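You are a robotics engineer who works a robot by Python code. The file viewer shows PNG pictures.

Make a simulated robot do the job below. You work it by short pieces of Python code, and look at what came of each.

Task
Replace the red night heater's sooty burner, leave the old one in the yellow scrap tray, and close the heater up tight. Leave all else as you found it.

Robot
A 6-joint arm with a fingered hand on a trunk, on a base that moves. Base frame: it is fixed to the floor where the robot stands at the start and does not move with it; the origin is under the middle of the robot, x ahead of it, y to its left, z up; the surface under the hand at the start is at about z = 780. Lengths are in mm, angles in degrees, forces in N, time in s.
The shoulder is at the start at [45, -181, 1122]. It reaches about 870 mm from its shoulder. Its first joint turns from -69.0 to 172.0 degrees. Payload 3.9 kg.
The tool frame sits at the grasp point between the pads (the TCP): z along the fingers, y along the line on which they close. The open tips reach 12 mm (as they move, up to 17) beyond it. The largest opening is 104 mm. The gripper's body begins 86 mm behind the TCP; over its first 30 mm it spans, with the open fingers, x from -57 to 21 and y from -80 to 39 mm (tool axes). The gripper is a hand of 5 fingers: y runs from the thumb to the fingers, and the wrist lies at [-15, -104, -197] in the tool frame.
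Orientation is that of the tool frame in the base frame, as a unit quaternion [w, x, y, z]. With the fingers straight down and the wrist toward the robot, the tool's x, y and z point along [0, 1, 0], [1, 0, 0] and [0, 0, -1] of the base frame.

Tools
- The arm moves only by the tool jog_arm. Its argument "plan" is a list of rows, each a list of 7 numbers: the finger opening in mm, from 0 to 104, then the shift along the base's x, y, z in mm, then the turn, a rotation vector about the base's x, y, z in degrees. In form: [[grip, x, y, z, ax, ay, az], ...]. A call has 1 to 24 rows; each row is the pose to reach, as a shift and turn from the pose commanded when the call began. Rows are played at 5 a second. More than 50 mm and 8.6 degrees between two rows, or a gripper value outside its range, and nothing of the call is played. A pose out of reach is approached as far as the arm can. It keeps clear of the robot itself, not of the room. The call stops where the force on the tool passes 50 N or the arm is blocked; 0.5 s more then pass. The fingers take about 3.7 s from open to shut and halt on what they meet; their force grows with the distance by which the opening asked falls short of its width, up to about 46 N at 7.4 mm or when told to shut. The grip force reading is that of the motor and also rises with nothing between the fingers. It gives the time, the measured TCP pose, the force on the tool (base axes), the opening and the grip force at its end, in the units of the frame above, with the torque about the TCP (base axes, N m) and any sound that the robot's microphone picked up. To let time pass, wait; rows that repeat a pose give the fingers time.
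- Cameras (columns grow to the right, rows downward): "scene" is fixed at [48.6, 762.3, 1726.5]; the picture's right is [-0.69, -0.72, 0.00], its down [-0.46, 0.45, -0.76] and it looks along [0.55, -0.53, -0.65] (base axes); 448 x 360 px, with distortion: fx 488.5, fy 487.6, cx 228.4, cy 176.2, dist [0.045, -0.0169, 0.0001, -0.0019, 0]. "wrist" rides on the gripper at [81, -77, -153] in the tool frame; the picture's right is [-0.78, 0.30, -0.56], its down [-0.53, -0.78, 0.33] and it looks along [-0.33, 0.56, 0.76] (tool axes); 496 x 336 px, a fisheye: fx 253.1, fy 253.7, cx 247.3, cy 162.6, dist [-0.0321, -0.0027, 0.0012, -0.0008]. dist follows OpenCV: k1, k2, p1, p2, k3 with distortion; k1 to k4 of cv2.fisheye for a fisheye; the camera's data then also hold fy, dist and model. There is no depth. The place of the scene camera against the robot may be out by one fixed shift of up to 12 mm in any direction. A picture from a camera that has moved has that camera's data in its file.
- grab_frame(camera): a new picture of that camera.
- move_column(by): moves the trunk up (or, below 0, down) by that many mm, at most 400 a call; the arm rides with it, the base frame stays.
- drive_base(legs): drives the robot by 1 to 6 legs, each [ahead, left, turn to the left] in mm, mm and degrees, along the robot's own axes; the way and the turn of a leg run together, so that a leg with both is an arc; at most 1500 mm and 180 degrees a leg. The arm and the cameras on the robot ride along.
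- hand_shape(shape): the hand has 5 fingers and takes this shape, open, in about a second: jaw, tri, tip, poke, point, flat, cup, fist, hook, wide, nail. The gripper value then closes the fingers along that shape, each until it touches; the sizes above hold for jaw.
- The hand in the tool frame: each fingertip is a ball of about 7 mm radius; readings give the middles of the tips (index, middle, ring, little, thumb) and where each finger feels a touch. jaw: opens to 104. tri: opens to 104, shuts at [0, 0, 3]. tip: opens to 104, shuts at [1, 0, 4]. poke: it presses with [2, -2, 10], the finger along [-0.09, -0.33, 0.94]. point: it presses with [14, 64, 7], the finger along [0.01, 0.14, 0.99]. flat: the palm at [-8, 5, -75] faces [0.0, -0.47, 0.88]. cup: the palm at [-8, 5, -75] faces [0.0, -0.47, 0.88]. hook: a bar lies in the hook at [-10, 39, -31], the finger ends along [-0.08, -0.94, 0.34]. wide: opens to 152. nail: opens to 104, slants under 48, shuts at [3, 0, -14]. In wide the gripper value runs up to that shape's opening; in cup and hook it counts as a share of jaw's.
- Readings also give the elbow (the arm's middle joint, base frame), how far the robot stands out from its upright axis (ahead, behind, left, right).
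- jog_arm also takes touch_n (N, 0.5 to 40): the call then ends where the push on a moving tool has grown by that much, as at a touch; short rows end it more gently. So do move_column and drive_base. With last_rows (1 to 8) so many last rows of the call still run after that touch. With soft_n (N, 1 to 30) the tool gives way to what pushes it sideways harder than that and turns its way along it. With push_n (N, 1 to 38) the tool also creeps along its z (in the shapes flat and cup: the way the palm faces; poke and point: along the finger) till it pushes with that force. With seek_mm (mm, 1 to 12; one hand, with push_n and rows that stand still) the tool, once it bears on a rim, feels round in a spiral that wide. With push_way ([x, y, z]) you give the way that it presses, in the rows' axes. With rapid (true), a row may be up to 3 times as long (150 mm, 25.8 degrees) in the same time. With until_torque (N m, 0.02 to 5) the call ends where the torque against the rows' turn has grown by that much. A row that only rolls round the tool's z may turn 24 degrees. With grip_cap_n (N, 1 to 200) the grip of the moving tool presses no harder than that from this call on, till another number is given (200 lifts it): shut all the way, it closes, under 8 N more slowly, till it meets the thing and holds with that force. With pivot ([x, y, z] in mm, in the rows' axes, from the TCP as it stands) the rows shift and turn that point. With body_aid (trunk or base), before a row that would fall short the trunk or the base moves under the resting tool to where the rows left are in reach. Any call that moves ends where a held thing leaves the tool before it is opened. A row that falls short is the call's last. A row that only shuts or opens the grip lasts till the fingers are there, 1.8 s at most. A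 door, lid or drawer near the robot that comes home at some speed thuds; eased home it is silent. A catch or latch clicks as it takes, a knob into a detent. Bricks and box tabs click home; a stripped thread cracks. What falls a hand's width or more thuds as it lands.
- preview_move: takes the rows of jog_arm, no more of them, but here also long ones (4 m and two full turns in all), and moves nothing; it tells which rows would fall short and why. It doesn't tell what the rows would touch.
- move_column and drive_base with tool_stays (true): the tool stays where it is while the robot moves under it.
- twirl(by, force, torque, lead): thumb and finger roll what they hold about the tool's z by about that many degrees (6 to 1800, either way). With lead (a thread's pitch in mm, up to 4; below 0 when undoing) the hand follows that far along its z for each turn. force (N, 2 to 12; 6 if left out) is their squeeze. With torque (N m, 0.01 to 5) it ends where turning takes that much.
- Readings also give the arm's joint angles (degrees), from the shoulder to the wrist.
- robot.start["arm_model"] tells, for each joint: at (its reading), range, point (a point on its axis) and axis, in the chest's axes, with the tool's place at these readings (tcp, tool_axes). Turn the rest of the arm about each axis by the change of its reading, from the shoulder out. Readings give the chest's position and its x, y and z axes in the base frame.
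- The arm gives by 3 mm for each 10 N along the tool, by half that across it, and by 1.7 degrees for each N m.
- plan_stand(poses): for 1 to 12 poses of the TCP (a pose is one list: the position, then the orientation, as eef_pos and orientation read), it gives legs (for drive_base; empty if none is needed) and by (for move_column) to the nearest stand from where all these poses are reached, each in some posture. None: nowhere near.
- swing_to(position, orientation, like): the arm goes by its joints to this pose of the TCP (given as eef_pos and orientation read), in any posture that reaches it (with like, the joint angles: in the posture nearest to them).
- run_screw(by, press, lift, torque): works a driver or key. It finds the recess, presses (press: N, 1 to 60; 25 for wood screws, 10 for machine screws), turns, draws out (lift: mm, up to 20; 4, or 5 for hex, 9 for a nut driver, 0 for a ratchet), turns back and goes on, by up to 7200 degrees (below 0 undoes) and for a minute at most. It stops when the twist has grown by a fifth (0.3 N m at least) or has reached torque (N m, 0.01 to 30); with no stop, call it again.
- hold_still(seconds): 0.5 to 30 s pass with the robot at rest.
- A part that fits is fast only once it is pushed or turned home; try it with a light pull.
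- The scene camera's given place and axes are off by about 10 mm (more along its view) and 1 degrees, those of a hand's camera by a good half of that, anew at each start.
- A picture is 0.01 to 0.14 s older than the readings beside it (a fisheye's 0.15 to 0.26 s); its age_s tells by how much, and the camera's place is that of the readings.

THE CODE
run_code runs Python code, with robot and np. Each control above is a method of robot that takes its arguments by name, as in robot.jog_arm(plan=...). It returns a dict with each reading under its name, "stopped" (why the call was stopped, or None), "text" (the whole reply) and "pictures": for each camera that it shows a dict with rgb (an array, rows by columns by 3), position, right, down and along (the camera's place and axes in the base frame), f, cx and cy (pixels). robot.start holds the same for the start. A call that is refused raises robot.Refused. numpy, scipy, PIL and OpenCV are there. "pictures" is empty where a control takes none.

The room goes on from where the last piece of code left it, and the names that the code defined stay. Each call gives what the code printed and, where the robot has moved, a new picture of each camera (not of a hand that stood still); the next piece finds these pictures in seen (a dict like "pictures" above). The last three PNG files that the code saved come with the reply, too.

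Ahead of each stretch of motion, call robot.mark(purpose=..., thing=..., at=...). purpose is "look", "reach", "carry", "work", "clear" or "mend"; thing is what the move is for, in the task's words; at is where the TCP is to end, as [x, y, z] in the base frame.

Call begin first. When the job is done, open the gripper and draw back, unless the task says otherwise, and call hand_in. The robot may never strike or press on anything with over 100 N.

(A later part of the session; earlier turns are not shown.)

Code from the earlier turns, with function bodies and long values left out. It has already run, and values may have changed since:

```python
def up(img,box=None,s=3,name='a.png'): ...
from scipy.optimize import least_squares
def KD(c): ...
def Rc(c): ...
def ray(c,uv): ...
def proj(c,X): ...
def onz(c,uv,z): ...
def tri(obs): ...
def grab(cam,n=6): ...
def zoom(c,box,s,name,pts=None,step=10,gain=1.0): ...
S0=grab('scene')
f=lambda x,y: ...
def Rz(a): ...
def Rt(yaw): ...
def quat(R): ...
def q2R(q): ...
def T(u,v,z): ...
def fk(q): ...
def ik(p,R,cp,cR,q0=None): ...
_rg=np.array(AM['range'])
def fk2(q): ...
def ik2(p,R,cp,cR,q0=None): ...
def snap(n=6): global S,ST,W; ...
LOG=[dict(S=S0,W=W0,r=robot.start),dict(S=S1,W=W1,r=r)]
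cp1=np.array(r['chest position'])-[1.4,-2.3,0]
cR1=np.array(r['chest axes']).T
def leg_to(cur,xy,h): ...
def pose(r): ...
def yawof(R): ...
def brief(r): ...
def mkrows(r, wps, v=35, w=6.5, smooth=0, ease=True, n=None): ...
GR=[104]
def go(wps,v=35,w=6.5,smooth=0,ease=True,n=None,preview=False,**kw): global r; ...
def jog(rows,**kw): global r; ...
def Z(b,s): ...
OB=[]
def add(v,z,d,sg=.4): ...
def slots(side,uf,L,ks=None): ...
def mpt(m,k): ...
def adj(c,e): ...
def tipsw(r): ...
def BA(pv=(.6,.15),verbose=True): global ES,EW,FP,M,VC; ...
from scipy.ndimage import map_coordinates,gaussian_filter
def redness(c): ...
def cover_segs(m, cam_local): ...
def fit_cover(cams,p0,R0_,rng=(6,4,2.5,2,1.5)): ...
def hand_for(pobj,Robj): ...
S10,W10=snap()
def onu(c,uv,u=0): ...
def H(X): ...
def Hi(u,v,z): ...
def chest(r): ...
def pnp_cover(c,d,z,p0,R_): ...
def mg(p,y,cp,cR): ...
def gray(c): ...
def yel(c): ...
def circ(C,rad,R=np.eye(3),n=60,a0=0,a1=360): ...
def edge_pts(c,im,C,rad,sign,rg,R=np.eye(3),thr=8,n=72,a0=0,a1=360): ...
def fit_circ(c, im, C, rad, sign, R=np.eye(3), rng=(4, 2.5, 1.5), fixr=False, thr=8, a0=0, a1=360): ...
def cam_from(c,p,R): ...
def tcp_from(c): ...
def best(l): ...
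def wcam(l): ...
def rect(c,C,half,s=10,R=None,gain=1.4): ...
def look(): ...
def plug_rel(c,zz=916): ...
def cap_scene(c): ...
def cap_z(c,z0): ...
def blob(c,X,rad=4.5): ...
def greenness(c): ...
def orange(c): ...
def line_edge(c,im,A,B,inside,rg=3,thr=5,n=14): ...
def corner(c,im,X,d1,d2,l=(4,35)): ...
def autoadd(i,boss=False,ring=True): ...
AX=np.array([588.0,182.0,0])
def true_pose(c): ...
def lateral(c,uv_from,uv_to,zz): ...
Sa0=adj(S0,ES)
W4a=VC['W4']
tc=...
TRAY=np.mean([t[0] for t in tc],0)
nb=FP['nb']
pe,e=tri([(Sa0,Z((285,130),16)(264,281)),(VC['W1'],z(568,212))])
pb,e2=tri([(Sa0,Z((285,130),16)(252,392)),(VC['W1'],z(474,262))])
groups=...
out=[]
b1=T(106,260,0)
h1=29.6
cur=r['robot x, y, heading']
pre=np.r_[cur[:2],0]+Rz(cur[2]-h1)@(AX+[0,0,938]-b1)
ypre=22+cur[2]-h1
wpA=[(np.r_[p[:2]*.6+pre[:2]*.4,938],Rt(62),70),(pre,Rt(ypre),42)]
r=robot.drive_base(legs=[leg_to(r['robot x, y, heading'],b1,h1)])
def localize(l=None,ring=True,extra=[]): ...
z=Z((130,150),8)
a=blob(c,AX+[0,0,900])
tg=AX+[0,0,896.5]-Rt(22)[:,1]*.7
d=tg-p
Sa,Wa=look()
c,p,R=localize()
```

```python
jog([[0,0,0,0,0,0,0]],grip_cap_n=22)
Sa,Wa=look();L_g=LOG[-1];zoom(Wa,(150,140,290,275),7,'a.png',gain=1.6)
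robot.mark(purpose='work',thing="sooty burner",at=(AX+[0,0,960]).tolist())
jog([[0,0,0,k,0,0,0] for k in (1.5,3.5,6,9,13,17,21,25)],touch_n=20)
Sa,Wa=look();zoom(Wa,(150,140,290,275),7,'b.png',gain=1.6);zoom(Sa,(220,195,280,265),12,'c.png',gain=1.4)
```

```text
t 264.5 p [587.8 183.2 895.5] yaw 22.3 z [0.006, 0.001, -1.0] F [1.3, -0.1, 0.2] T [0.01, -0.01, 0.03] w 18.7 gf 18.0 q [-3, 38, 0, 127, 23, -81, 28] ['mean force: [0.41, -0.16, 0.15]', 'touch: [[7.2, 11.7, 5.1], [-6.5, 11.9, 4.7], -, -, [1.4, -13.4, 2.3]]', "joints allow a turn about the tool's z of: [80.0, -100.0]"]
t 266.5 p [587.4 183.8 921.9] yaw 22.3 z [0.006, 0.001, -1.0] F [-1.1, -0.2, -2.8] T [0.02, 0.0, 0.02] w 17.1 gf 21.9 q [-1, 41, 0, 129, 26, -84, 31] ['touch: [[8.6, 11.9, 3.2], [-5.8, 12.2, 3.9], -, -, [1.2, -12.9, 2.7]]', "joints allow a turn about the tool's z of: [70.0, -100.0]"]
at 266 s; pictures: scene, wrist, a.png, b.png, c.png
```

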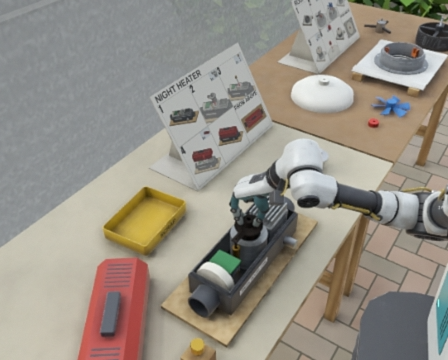

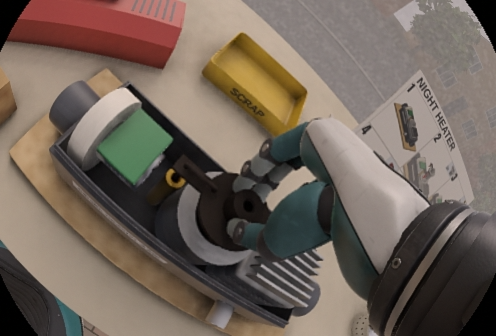

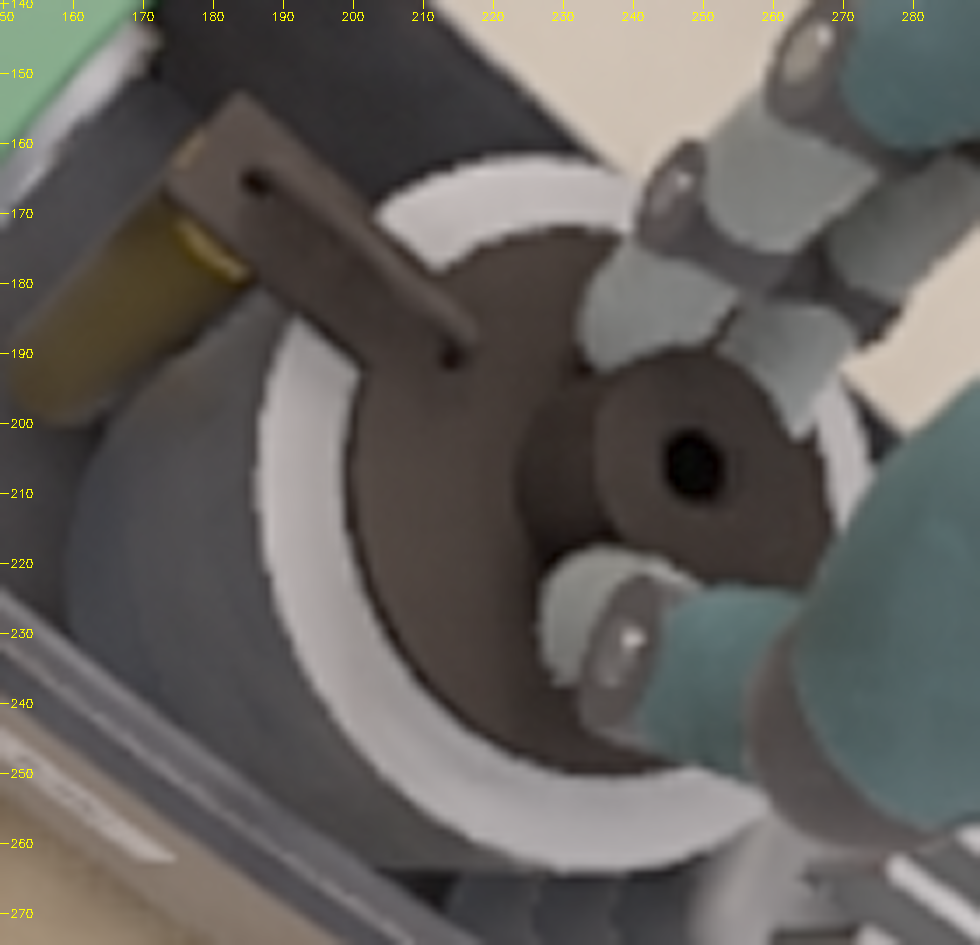

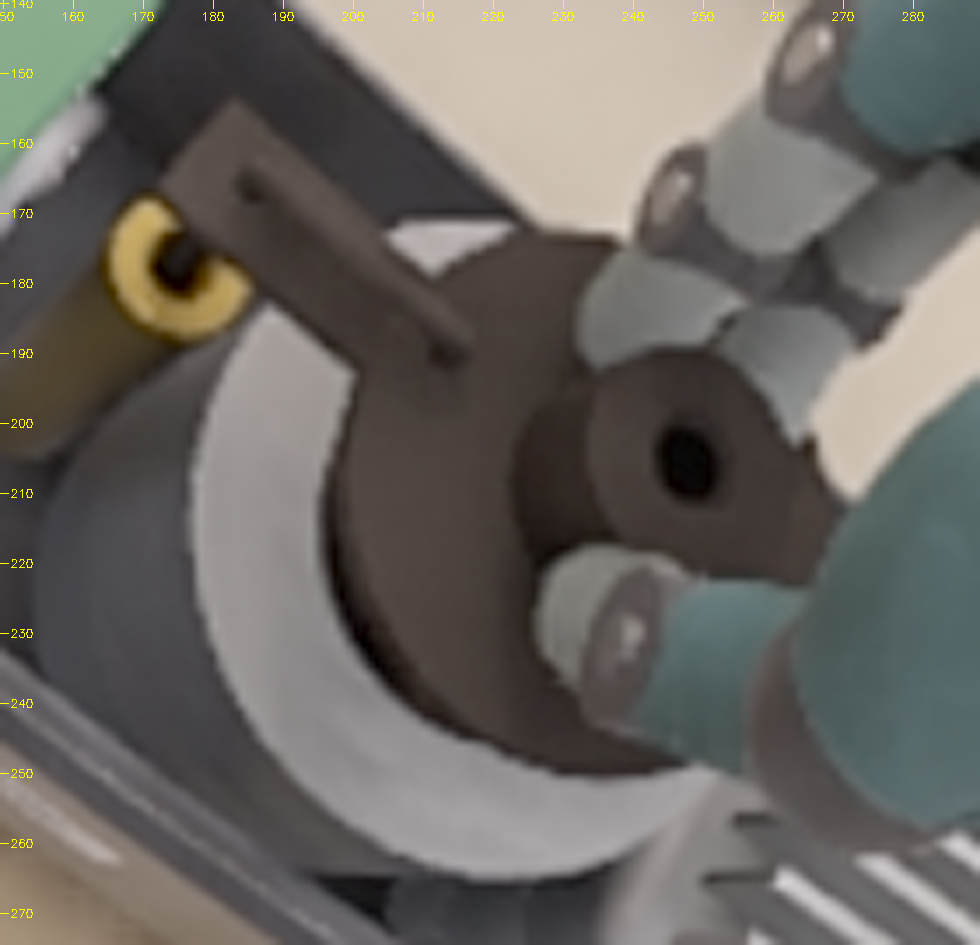

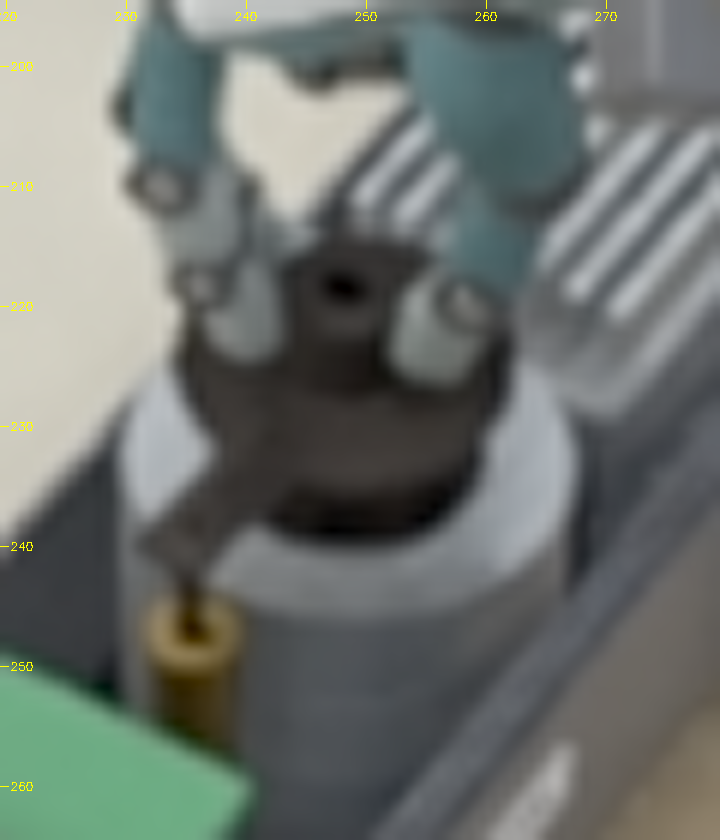

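```python
L_half=LOG[-1]
jog([[0,0,0,k,0,0,0] for k in (4,11,18,25,32,39)])
Sa,Wa=look();L_up=LOG[-1];zoom(Wa,(140,140,290,275),7,'b.png',gain=1.6);zoom(Sa,(220,190,280,265),12,'c.png',gain=1.4)
p,R=pose(r);tt=np.r_[TRAY[:2]+[-17,-12],0]
wp=[(np.array([690,215,962.]),Rt(17),0),(tt+[-10,-3,925],Rt(10),0),(tt+[0,0,890],Rt(9),0),(tt+[0,0,852],Rt(9),0)]
go(wp+[(tt+[0,0,836],Rt(9),0)],v=30,smooth=.8,preview=True)
print(ik2(tt+[0,0,840],Rt(9),*chest(r))[:2])
```

```text
t 268.0 p [587.3 183.  961.2] yaw 22.3 z [0.006, 0.001, -1.0] F [0.6, 0.2, -1.3] T [0.04, -0.02, 0.02] w 17.1 gf 22.2 q [2, 48, 0, 133, 32, -88, 36] ['touch: [[7.5, 12.0, 4.1], [-5.6, 12.3, 4.2], -, -, [1.4, -12.8, 2.4]]', "joints allow a turn about the tool's z of: [60.0, -20.0]"]
15 every row is in reach
fingertips at the last pose, as now bent (base frame): [[861.0, 287.0, 831.0], [863.0, 269.0, 831.0], [847.0, 250.0, 900.0], [848.0, 238.0, 906.0], [829.0, 273.0, 832.0]]
(array([ 58.83,  11.89,   0.  ,  27.75,  -1.73, -48.86,  13.52]), np.float64(8.873504694015452))
at 268 s; pictures: scene, wrist, b.png, c.png
```

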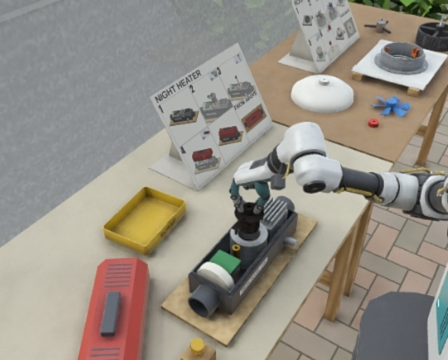

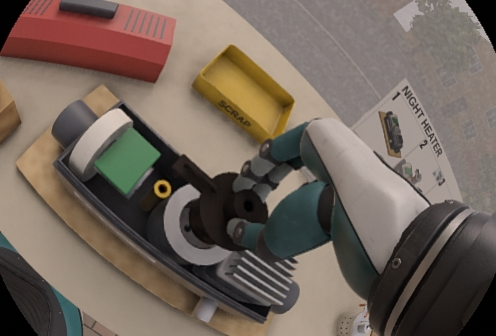

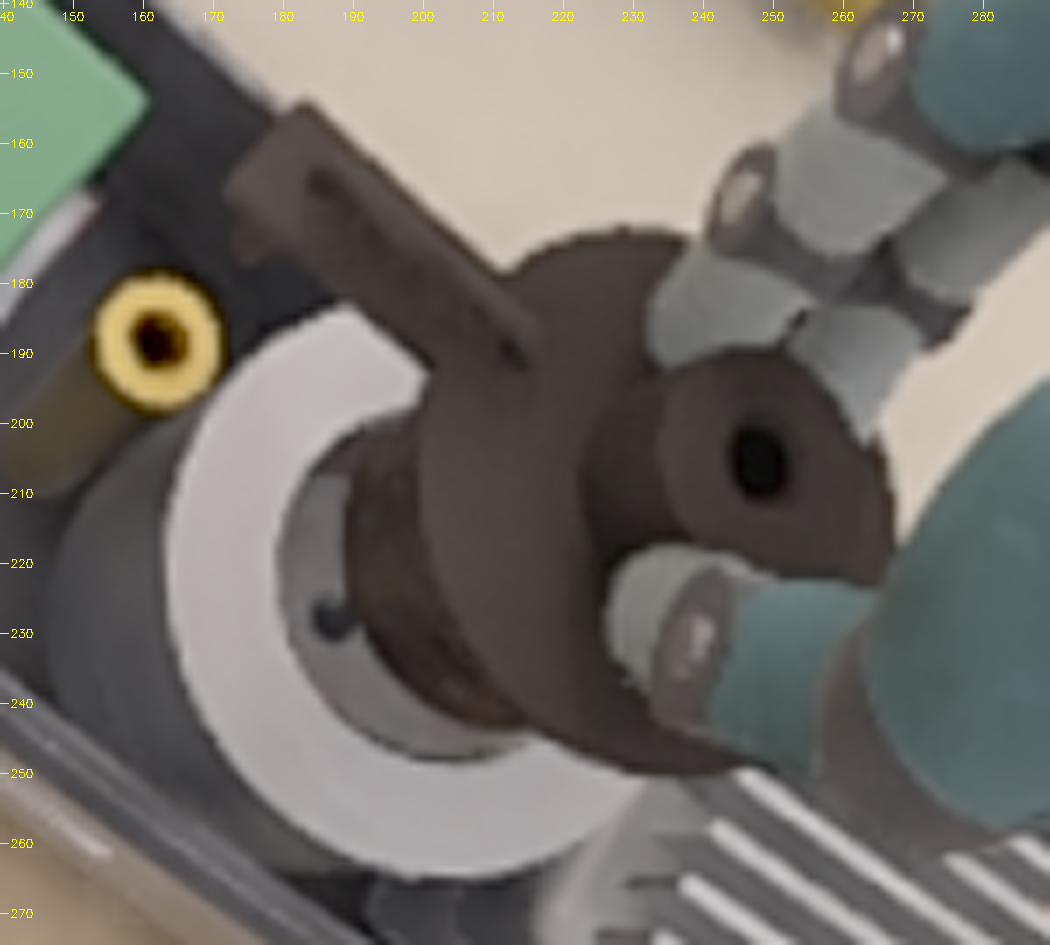

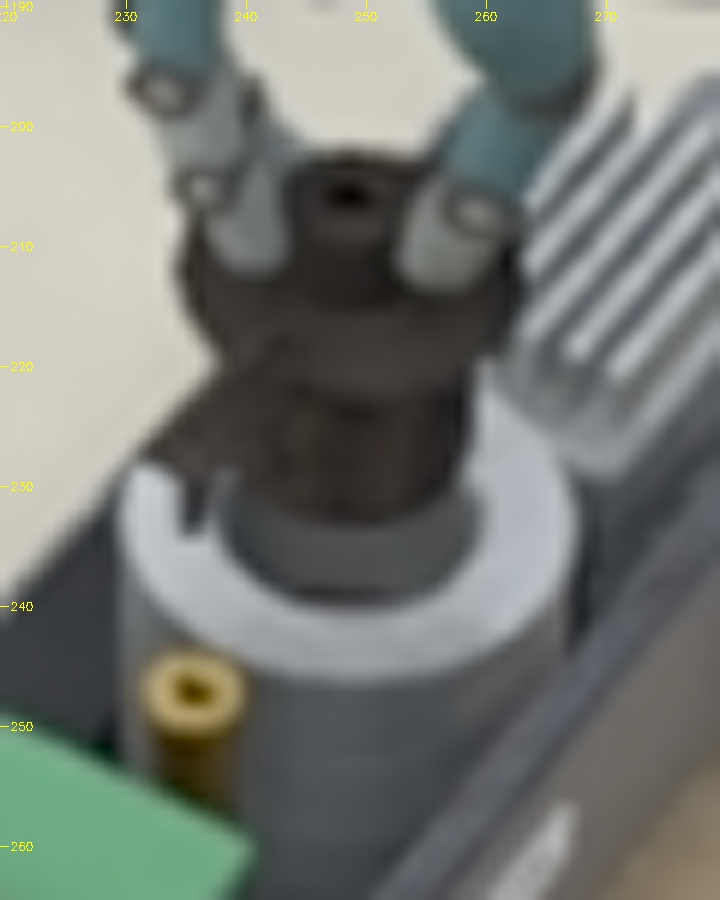

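```python
robot.mark(purpose='carry',thing="sooty burner",at=(tt+[0,0,844]).tolist())
wp[-1]=(tt+[0,0,856],Rt(9),0)
go(wp,v=30,smooth=.8)
jog([[0,0,0,-k,0,0,0] for k in (3,6,8,10,12,14,16,18,20,22)],touch_n=3)
Sa,Wa=look();zoom(Wa,(100,90,330,320),5,'b.png',gain=1.2);zoom(Sa,(95,170,200,270),9,'c.png')
```

```text
t 272.3 p [849.  275.  854.3] yaw 9.1 z [0.004, -0.001, -1.0] F [0.8, 0.3, -1.5] T [0.01, -0.02, 0.0] w 17.5 gf 22.0 q [56, 12, 0, 35, -1, -54, 13] ['touch: [[7.2, 12.2, 4.1], [-6.9, 10.9, 3.6], -, -, [2.2, -13.3, 2.5]]', "joints allow a turn about the tool's z of: [30.0, -20.0]"]
t 273.8 p [847.3 275.1 848.3] yaw 9.1 z [0.004, -0.001, -1.0] F [0.5, 0.1, -0.8] T [0.0, -0.01, -0.02] w 17.5 gf 22.0 q [57, 12, 0, 33, -1, -52, 13] ['touch: [[7.5, 11.6, 3.6], [-6.9, 11.4, 3.9], -, -, [0.9, -13.0, 3.6]]', "joints allow a turn about the tool's z of: [20.0, -20.0]", "stopped in row 5: the force on the tool changed by as much as was asked; the commanded pose now lies on the row's line, as far along as the tool got"]
at 274 s; pictures: scene, wrist, b.png, c.png
```

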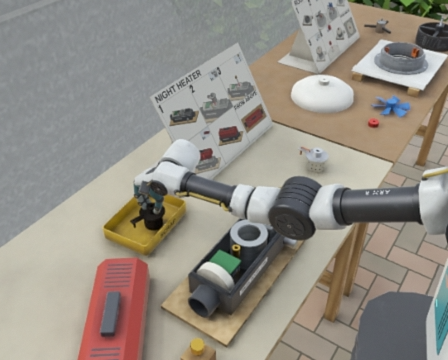

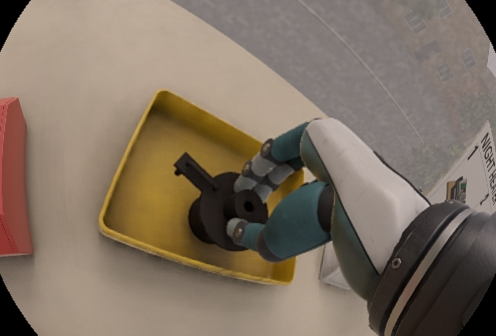

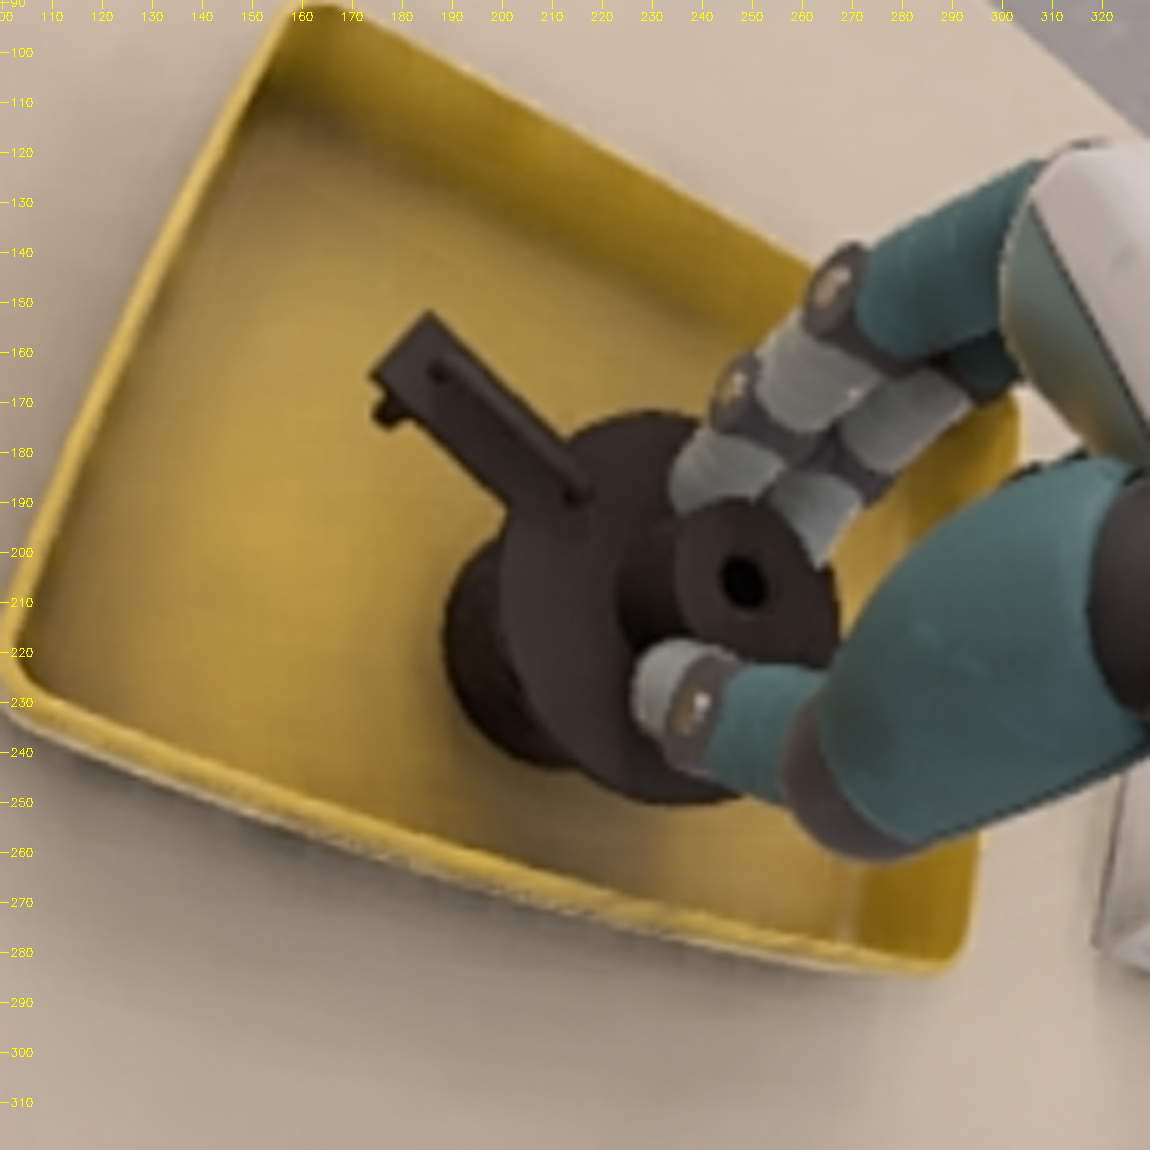

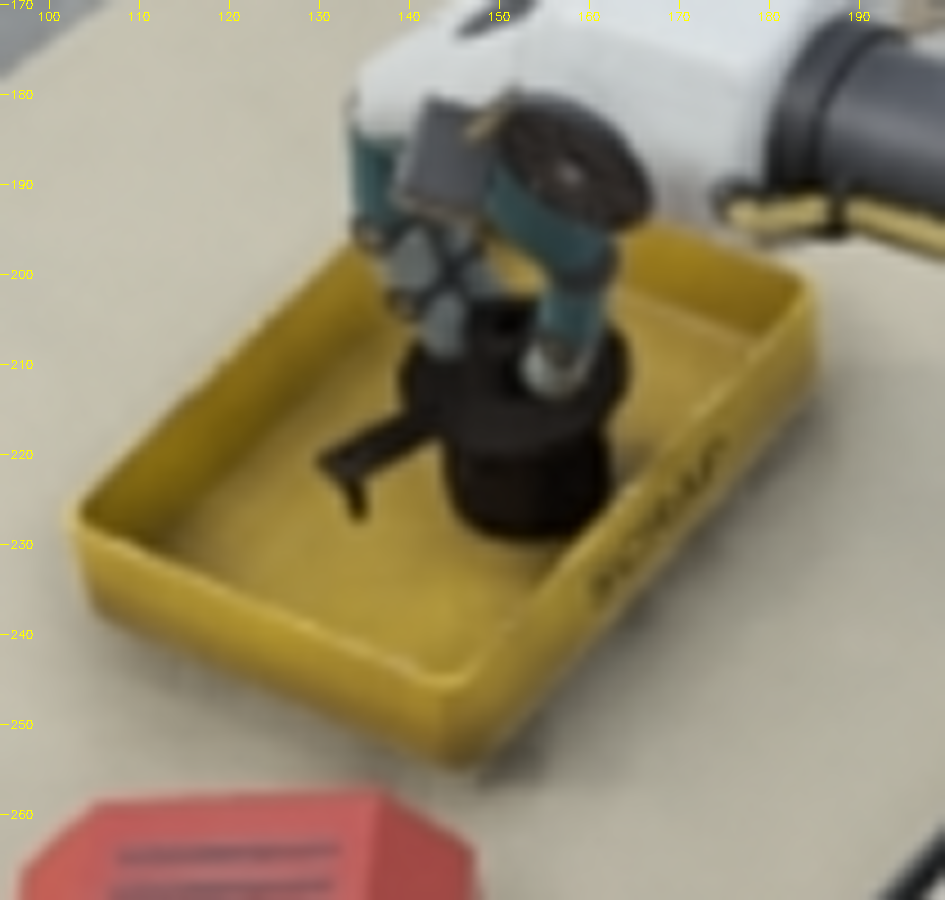

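```python
L_tray=LOG[-1];p,R=pose(r)
wp=[(p+[-3,0,45],R,44),(np.array([770,130,935.]),Rt(-12),44),(nb+[5,60,75],Rt(-62),44),(nb+[0,0,48],Rt(-72),44),(nb+[0,0,28],Rt(-72),44)]
print(robot.preview_move(plan=mkrows(r,wp,v=36,w=6.5,smooth=.8))['text'])
q=r['joint angles']
for a,b,_ in wp:
    q,m,pts=ik2(a,b,*chest(r),q);print(q.round(),round(m),pts[2].round())
```

```text
every row is in reach
fingertips at the last pose, as now bent (base frame): [[715.0, -244.0, 869.0], [698.0, -248.0, 869.0], [677.0, -235.0, 938.0], [665.0, -238.0, 944.0], [697.0, -214.0, 870.0]]
[ 56.  13.   0.  43.  -0. -61.  13.] 17 [ 436.  200. 1071.]
[ 33.  28.   0.  84.   5. -86.  34.] 29 [ 388.   77. 1003.]
[  1.  68.   0.  81.  32. -83.  88.] 32 [ 334. -127. 1114.]
[  8.  63.   0.  66.  26. -81.  85.] 28 [ 344. -108. 1092.]
[ 10.  60.   0.  63.  23. -79.  84.] 27 [ 345.  -98. 1079.]
at 274 s; pictures: scene, wrist
```

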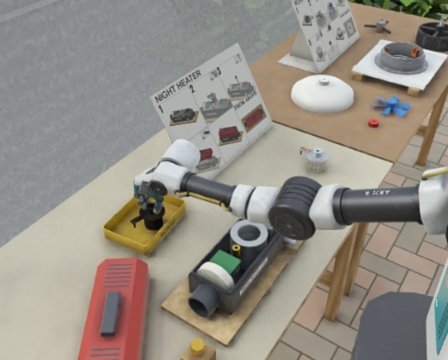

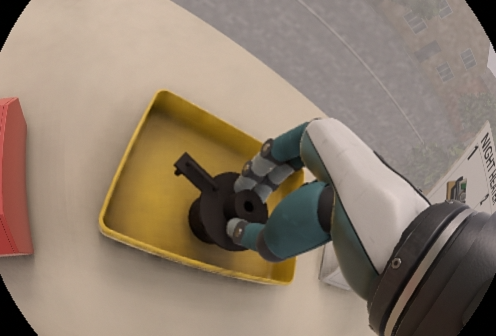

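```python
robot.mark(purpose='clear',thing="sooty burner",at=(p+[0,0,20]).tolist())
jog([[0,0,0,-1,0,0,0],[42,0,0,-1,0,0,0],[44,0,0,6,0,0,0],[44,0,0,20,0,0,0]])
robot.mark(purpose='reach',thing="new burner",at=(nb+[0,0,-4]).tolist())
go(wp,v=36,w=6.5,smooth=.8)
Sa,Wa=look();L_nb=LOG[-1]
zoom(Wa,(140,150,290,285),7,'b.png',pts=proj(Wa,np.r_[circ(nb,13,n=24),circ(nb-[0,0,18],34,n=36)]));zoom(Sa,(285,120,345,185),14,'c.png')
```

```text
t 276.1 p [848.  274.3 868.4] yaw 9.1 z [0.004, -0.001, -1.0] F [0.6, -0.4, -0.5] T [0.01, 0.0, -0.01] w 42.5 gf 0.1 q [56, 12, 0, 38, -1, -56, 13] ["joints allow a turn about the tool's z of: [30.0, -30.0]"]
t 281.4 p [ 702.2 -229.4  873.1] yaw -72.3 z [0.001, 0.006, -1.0] F [0.4, 0.9, 0.1] T [0.02, -0.01, 0.02] w 42.8 gf 0.0 q [8, 61, 0, 66, 24, -80, 86] ["joints allow a turn about the tool's z of: [30.0, -20.0]"]
at 281 s; pictures: scene, wrist, b.png, c.png
```

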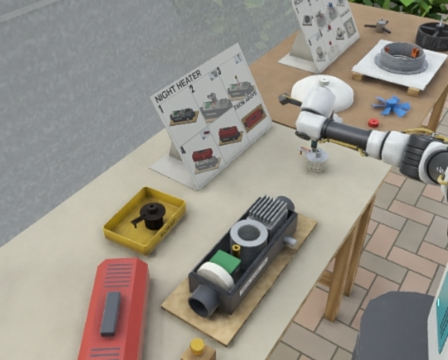

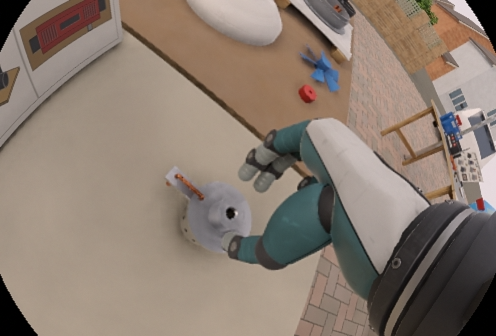

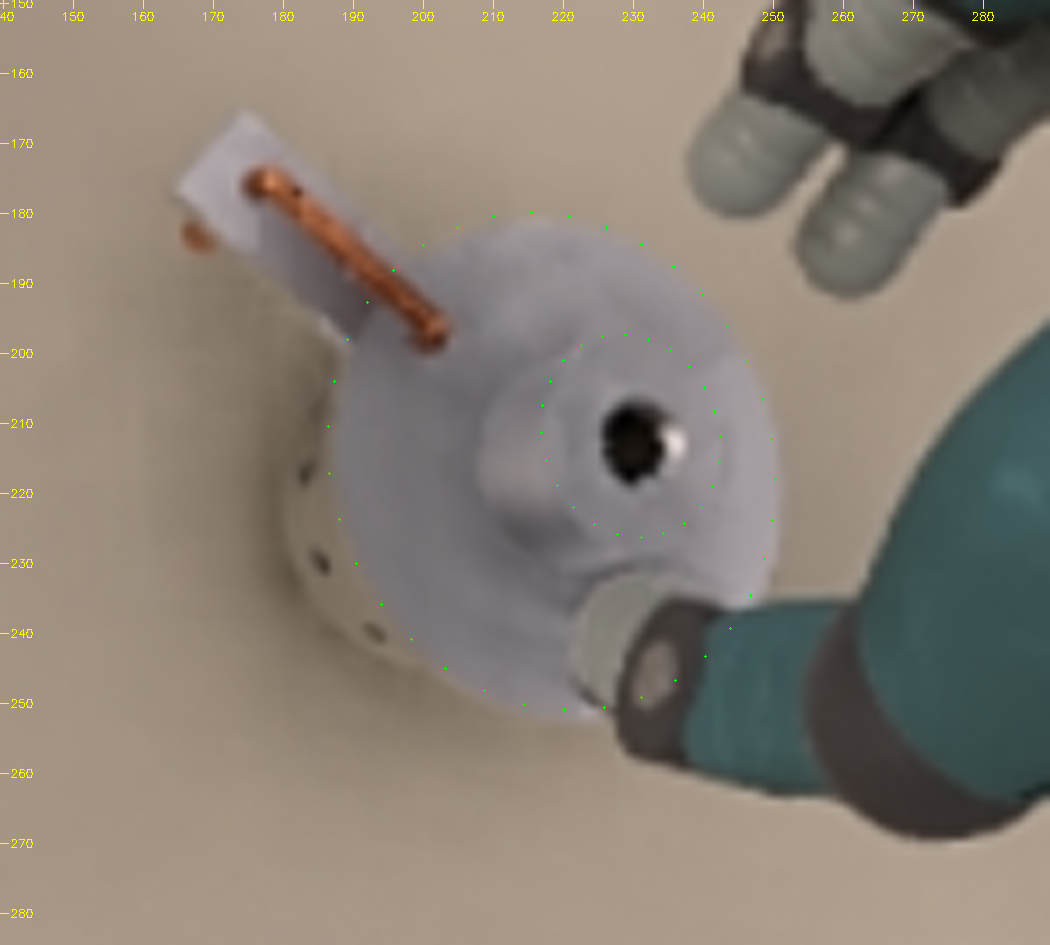

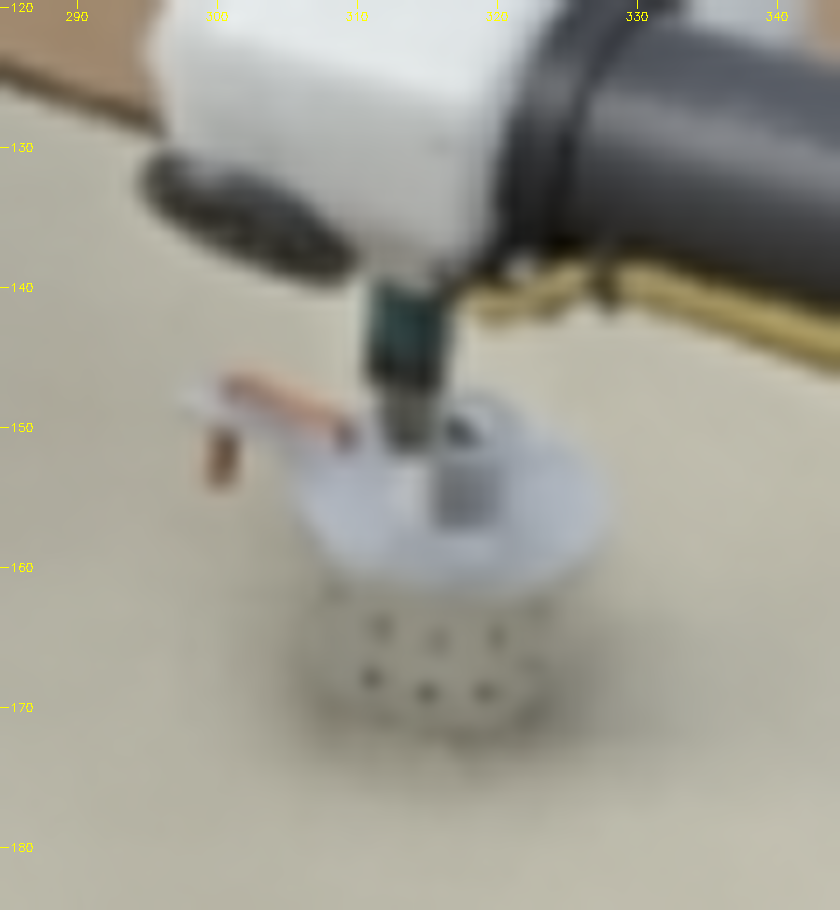

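```python
def blueness(c):
    a=c['rgb'].astype(float);return gaussian_filter((a[...,2]-a[...,0])/(a.sum(2)+30)*450,.6)
z=Z((140,150),7);p,R=pose(r)
X,e=tri([(Wa,z(640,443))]+[(VC[v],uv) for v,k,uv,_ in OB if k=='nb']);print(X,e)
hb=onz(Wa,z(640,443),X[2]);a=fit_circ(Wa,blueness(Wa),hb-[0,0,18],34,1,thr=4);print(hb,a[0],a[1],a[3],len(a[2]))
d=hb+[0,0,-3.6]-R[:,1]*.4+R[:,0]*.5-p;print(d)
jog([[42,*(d*k),0,0,0] for k in (.15,.42,.72,.92,1)])
Sa,Wa=look();p,R=pose(r);L_nb2=LOG[-1]
a=blob(Wa,hb);b=fit_circ(Wa,blueness(Wa),hb-[0,0,18],34,1,thr=4);print(R.T@(a[0]-p),a[1],R.T@(b[0]-p),b[1])
zoom(Wa,(150,140,290,275),7,'b.png',pts=b[2])
```

```text
[ 701.73 -231.18  846.57] [array([-0.6, -0.3]), array([0.2, 0.1]), array([-0.4,  0.1]), array([-0.1, -0. ]), array([ 0.5, -0.1])]
[ 701.15 -231.37  846.57] [ 700.93 -231.21  828.57] 34.044654502929276 0.10114357241123528 60
[ -0.69  -1.43 -30.12]
t 282.7 p [ 701.7 -230.2  841.9] yaw -72.3 z [0.001, 0.006, -1.0] F [-0.4, -0.2, 0.2] T [0.01, 0.04, 0.02] w 42.1 gf 0.0 q [11, 57, 0, 61, 20, -76, 85] ["joints allow a turn about the tool's z of: [30.0, -60.0]"]
[ 0.55 -1.3  -4.66] 4.118591834656717 [-0.7  -0.41 13.33] 33.21406688030049
at 283 s; pictures: scene, wrist, b.png
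```

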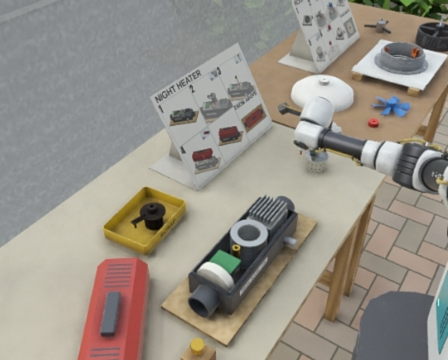

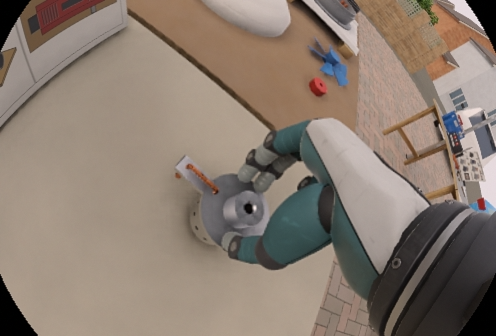

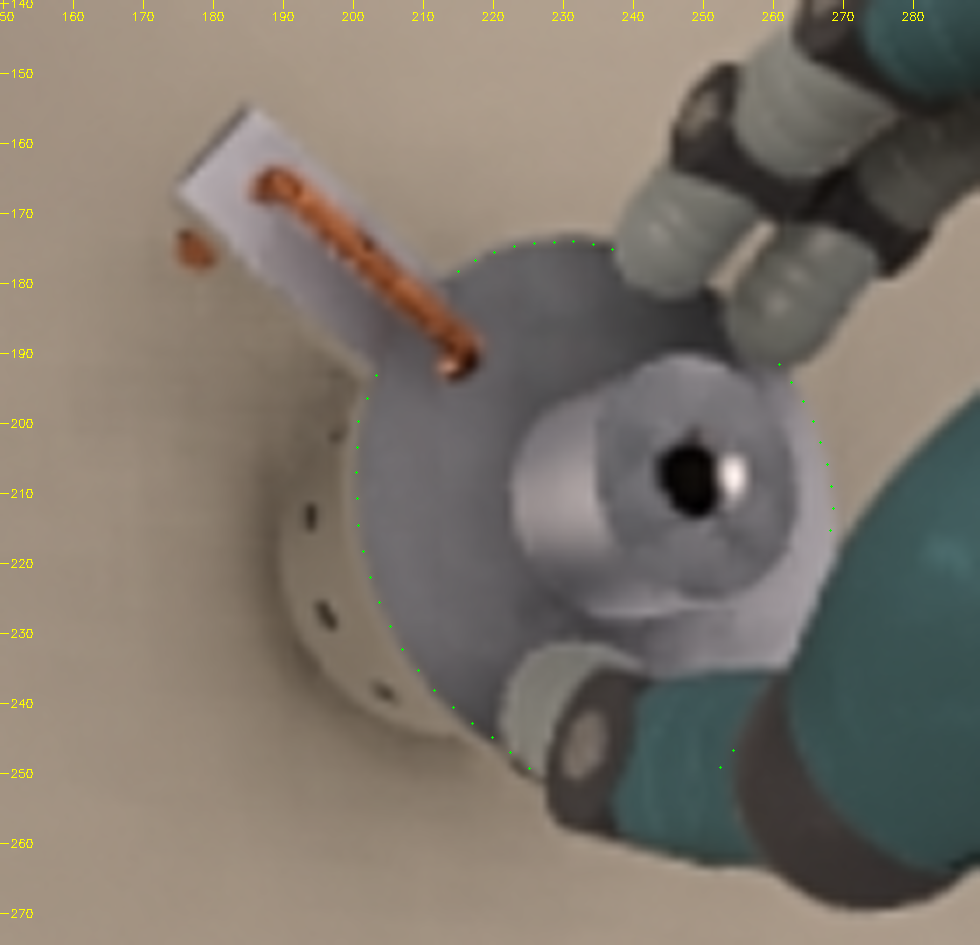

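```python
print(H(onu(adj(S10,ES),Z((175,175),7)(600,283))))
d=R@[0,-.8,0]
jog([[0,*d,0,0,0]],grip_cap_n=22)
Sa,Wa=look();L_nb3=LOG[-1];zoom(Wa,(150,140,290,275),7,'a.png')
robot.mark(purpose='carry',thing="new burner",at=(AX+[0,0,896]).tolist())
jog([[0,0,0,k,0,0,0] for k in (3,10,22,40)])
Sa,Wa=look();zoom(Wa,(150,140,290,275),7,'b.png')
p,R=pose(r);Rb=Rz(-yawof(R))@R
wp=[(np.array([712,-150,935.]),Rz(-55)@Rb,0),(np.array([715,80,968.]),Rz(-5)@Rb,0),(np.array([640,175,968.]),Rz(18)@Rb,0),(AX+[0,0,960],Rz(22.3)@Rb,0)]
go(wp,v=32,smooth=1.2,preview=True)
```

```text
[ -0.   -62.72 892.04]
t 284.5 p [ 701.8 -230.4  842. ] yaw -72.3 z [0.001, 0.004, -1.0] F [-0.3, 0.2, 0.0] T [-0.02, 0.0, 0.0] w 17.7 gf 15.5 q [11, 57, 0, 61, 20, -76, 85] ['touch: [[6.4, 10.9, 3.9], [-5.2, 11.8, 5.1], -, -, [1.7, -14.0, 3.7]]', "joints allow a turn about the tool's z of: [30.0, -60.0]"]
t 285.7 p [ 701.  -231.6  882.1] yaw -72.3 z [0.003, 0.005, -1.0] F [0.3, 0.7, -1.1] T [0.01, -0.02, -0.01] w 16.3 gf 22.1 q [6, 63, 0, 68, 26, -80, 87] ['touch: [[7.5, 10.8, 4.3], [-6.0, 10.5, 4.4], -, -, [0.8, -13.7, 3.5]]', "joints allow a turn about the tool's z of: [30.0, -10.0]"]
20 every row is in reach
fingertips at the last pose, as now bent (base frame): [[598.0, 196.0, 956.0], [605.0, 180.0, 956.0], [594.0, 158.0, 1025.0], [596.0, 146.0, 1031.0], [570.0, 176.0, 957.0]]
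at 286 s; pictures: scene, wrist, a.png, b.png
```

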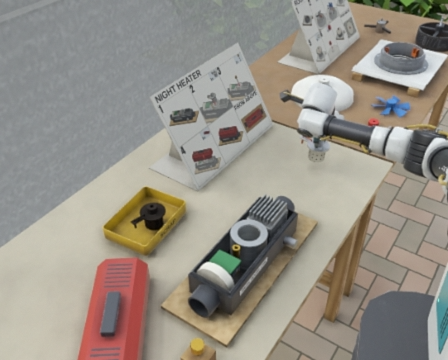

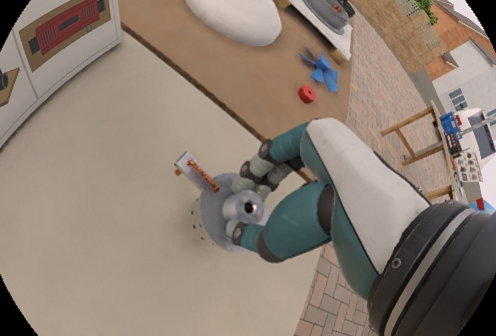

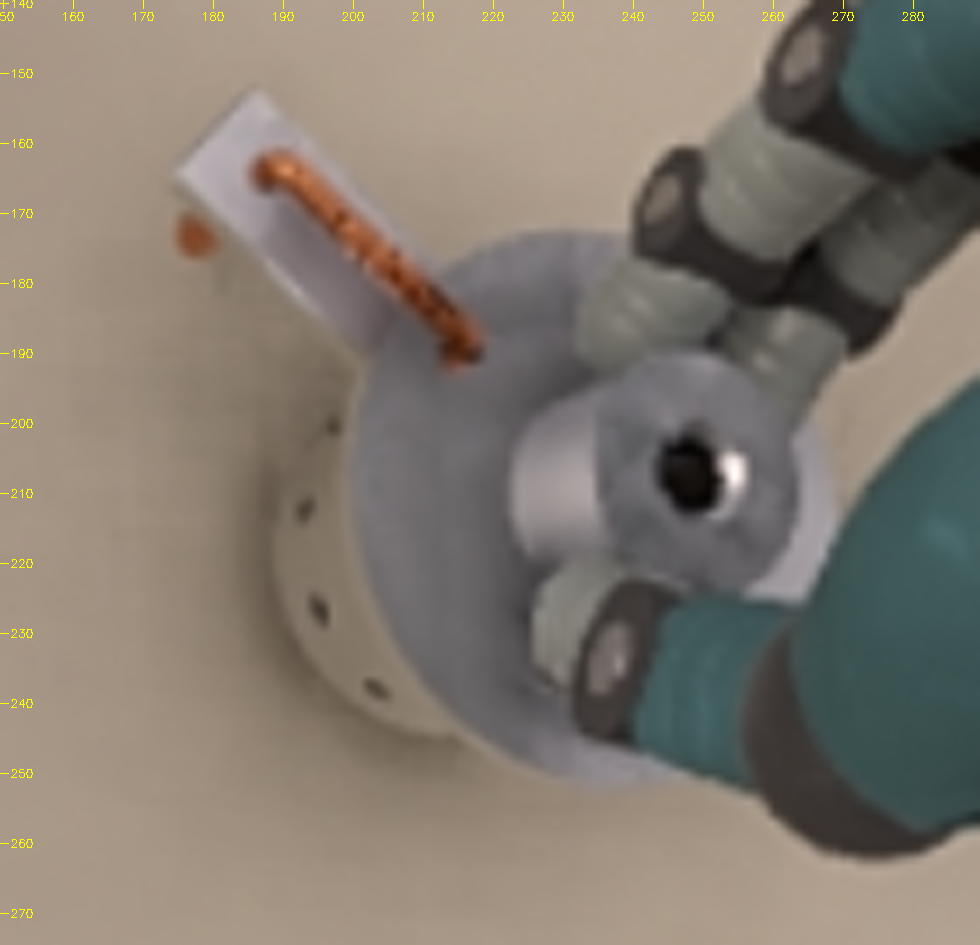

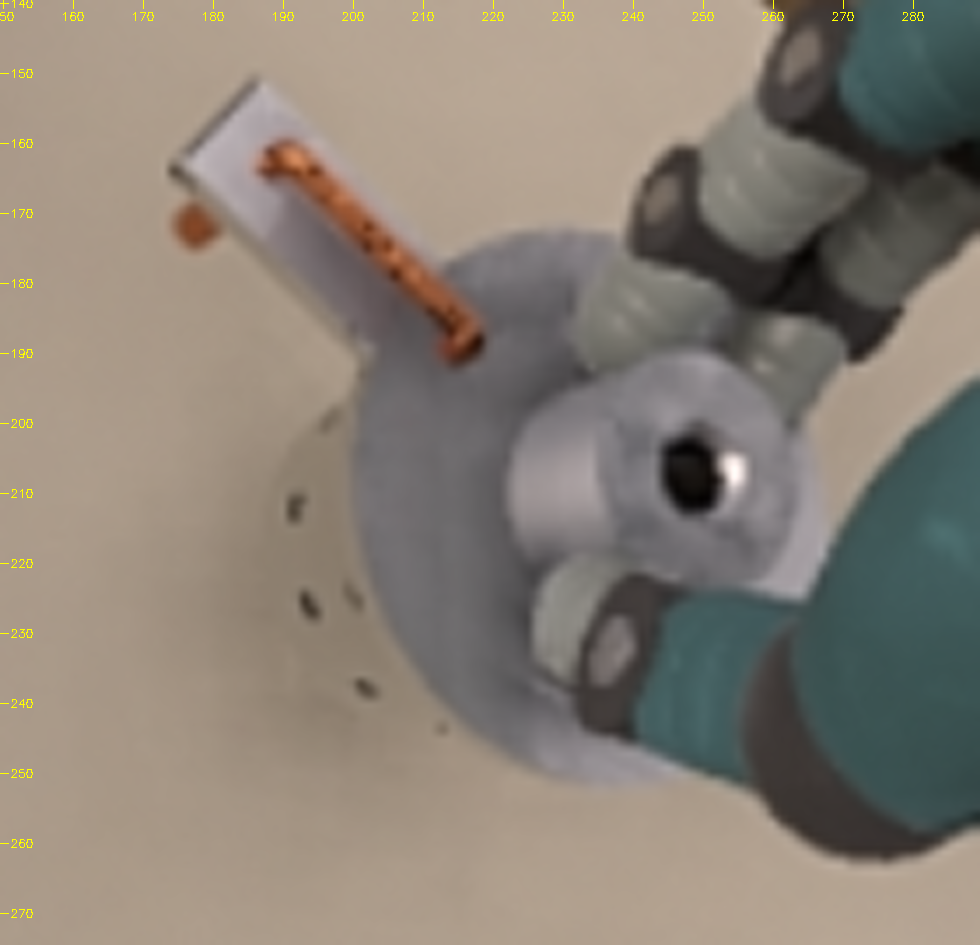

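```python
L_nb4=LOG[-1]
wp[-1]=(AX+[0,0,957],Rz(26)@Rb,0);wp[-2]=(np.array([640,178,968.]),Rz(20)@Rb,0)
go(wp,v=32,smooth=1.2)
Sa,Wa=look();L_in=LOG[-1];c,p,R=localize()
zoom(Wa,(140,140,290,275),7,'b.png',gain=1.2);zoom(Sa,(220,190,280,265),12,'c.png',gain=1.0)
```

```text
t 290.9 p [589.5 181.9 958.5] yaw 26.0 z [-0.008, 0.003, -1.0] F [0.0, -0.6, -1.8] T [0.0, 0.02, 0.02] w 15.9 gf 21.7 q [1, 52, 0, 132, 37, -83, 35] ['touch: [[7.0, 12.6, 4.1], [-5.9, 12.6, 5.2], -, -, [0.8, -13.7, 2.8]]', "joints allow a turn about the tool's z of: [60.0, -100.0]"]
localized 5 [588.36 181.79 958.1 ] [-1.14 -0.11 -0.4 ]
at 291 s; pictures: scene, wrist, b.png, c.png
```

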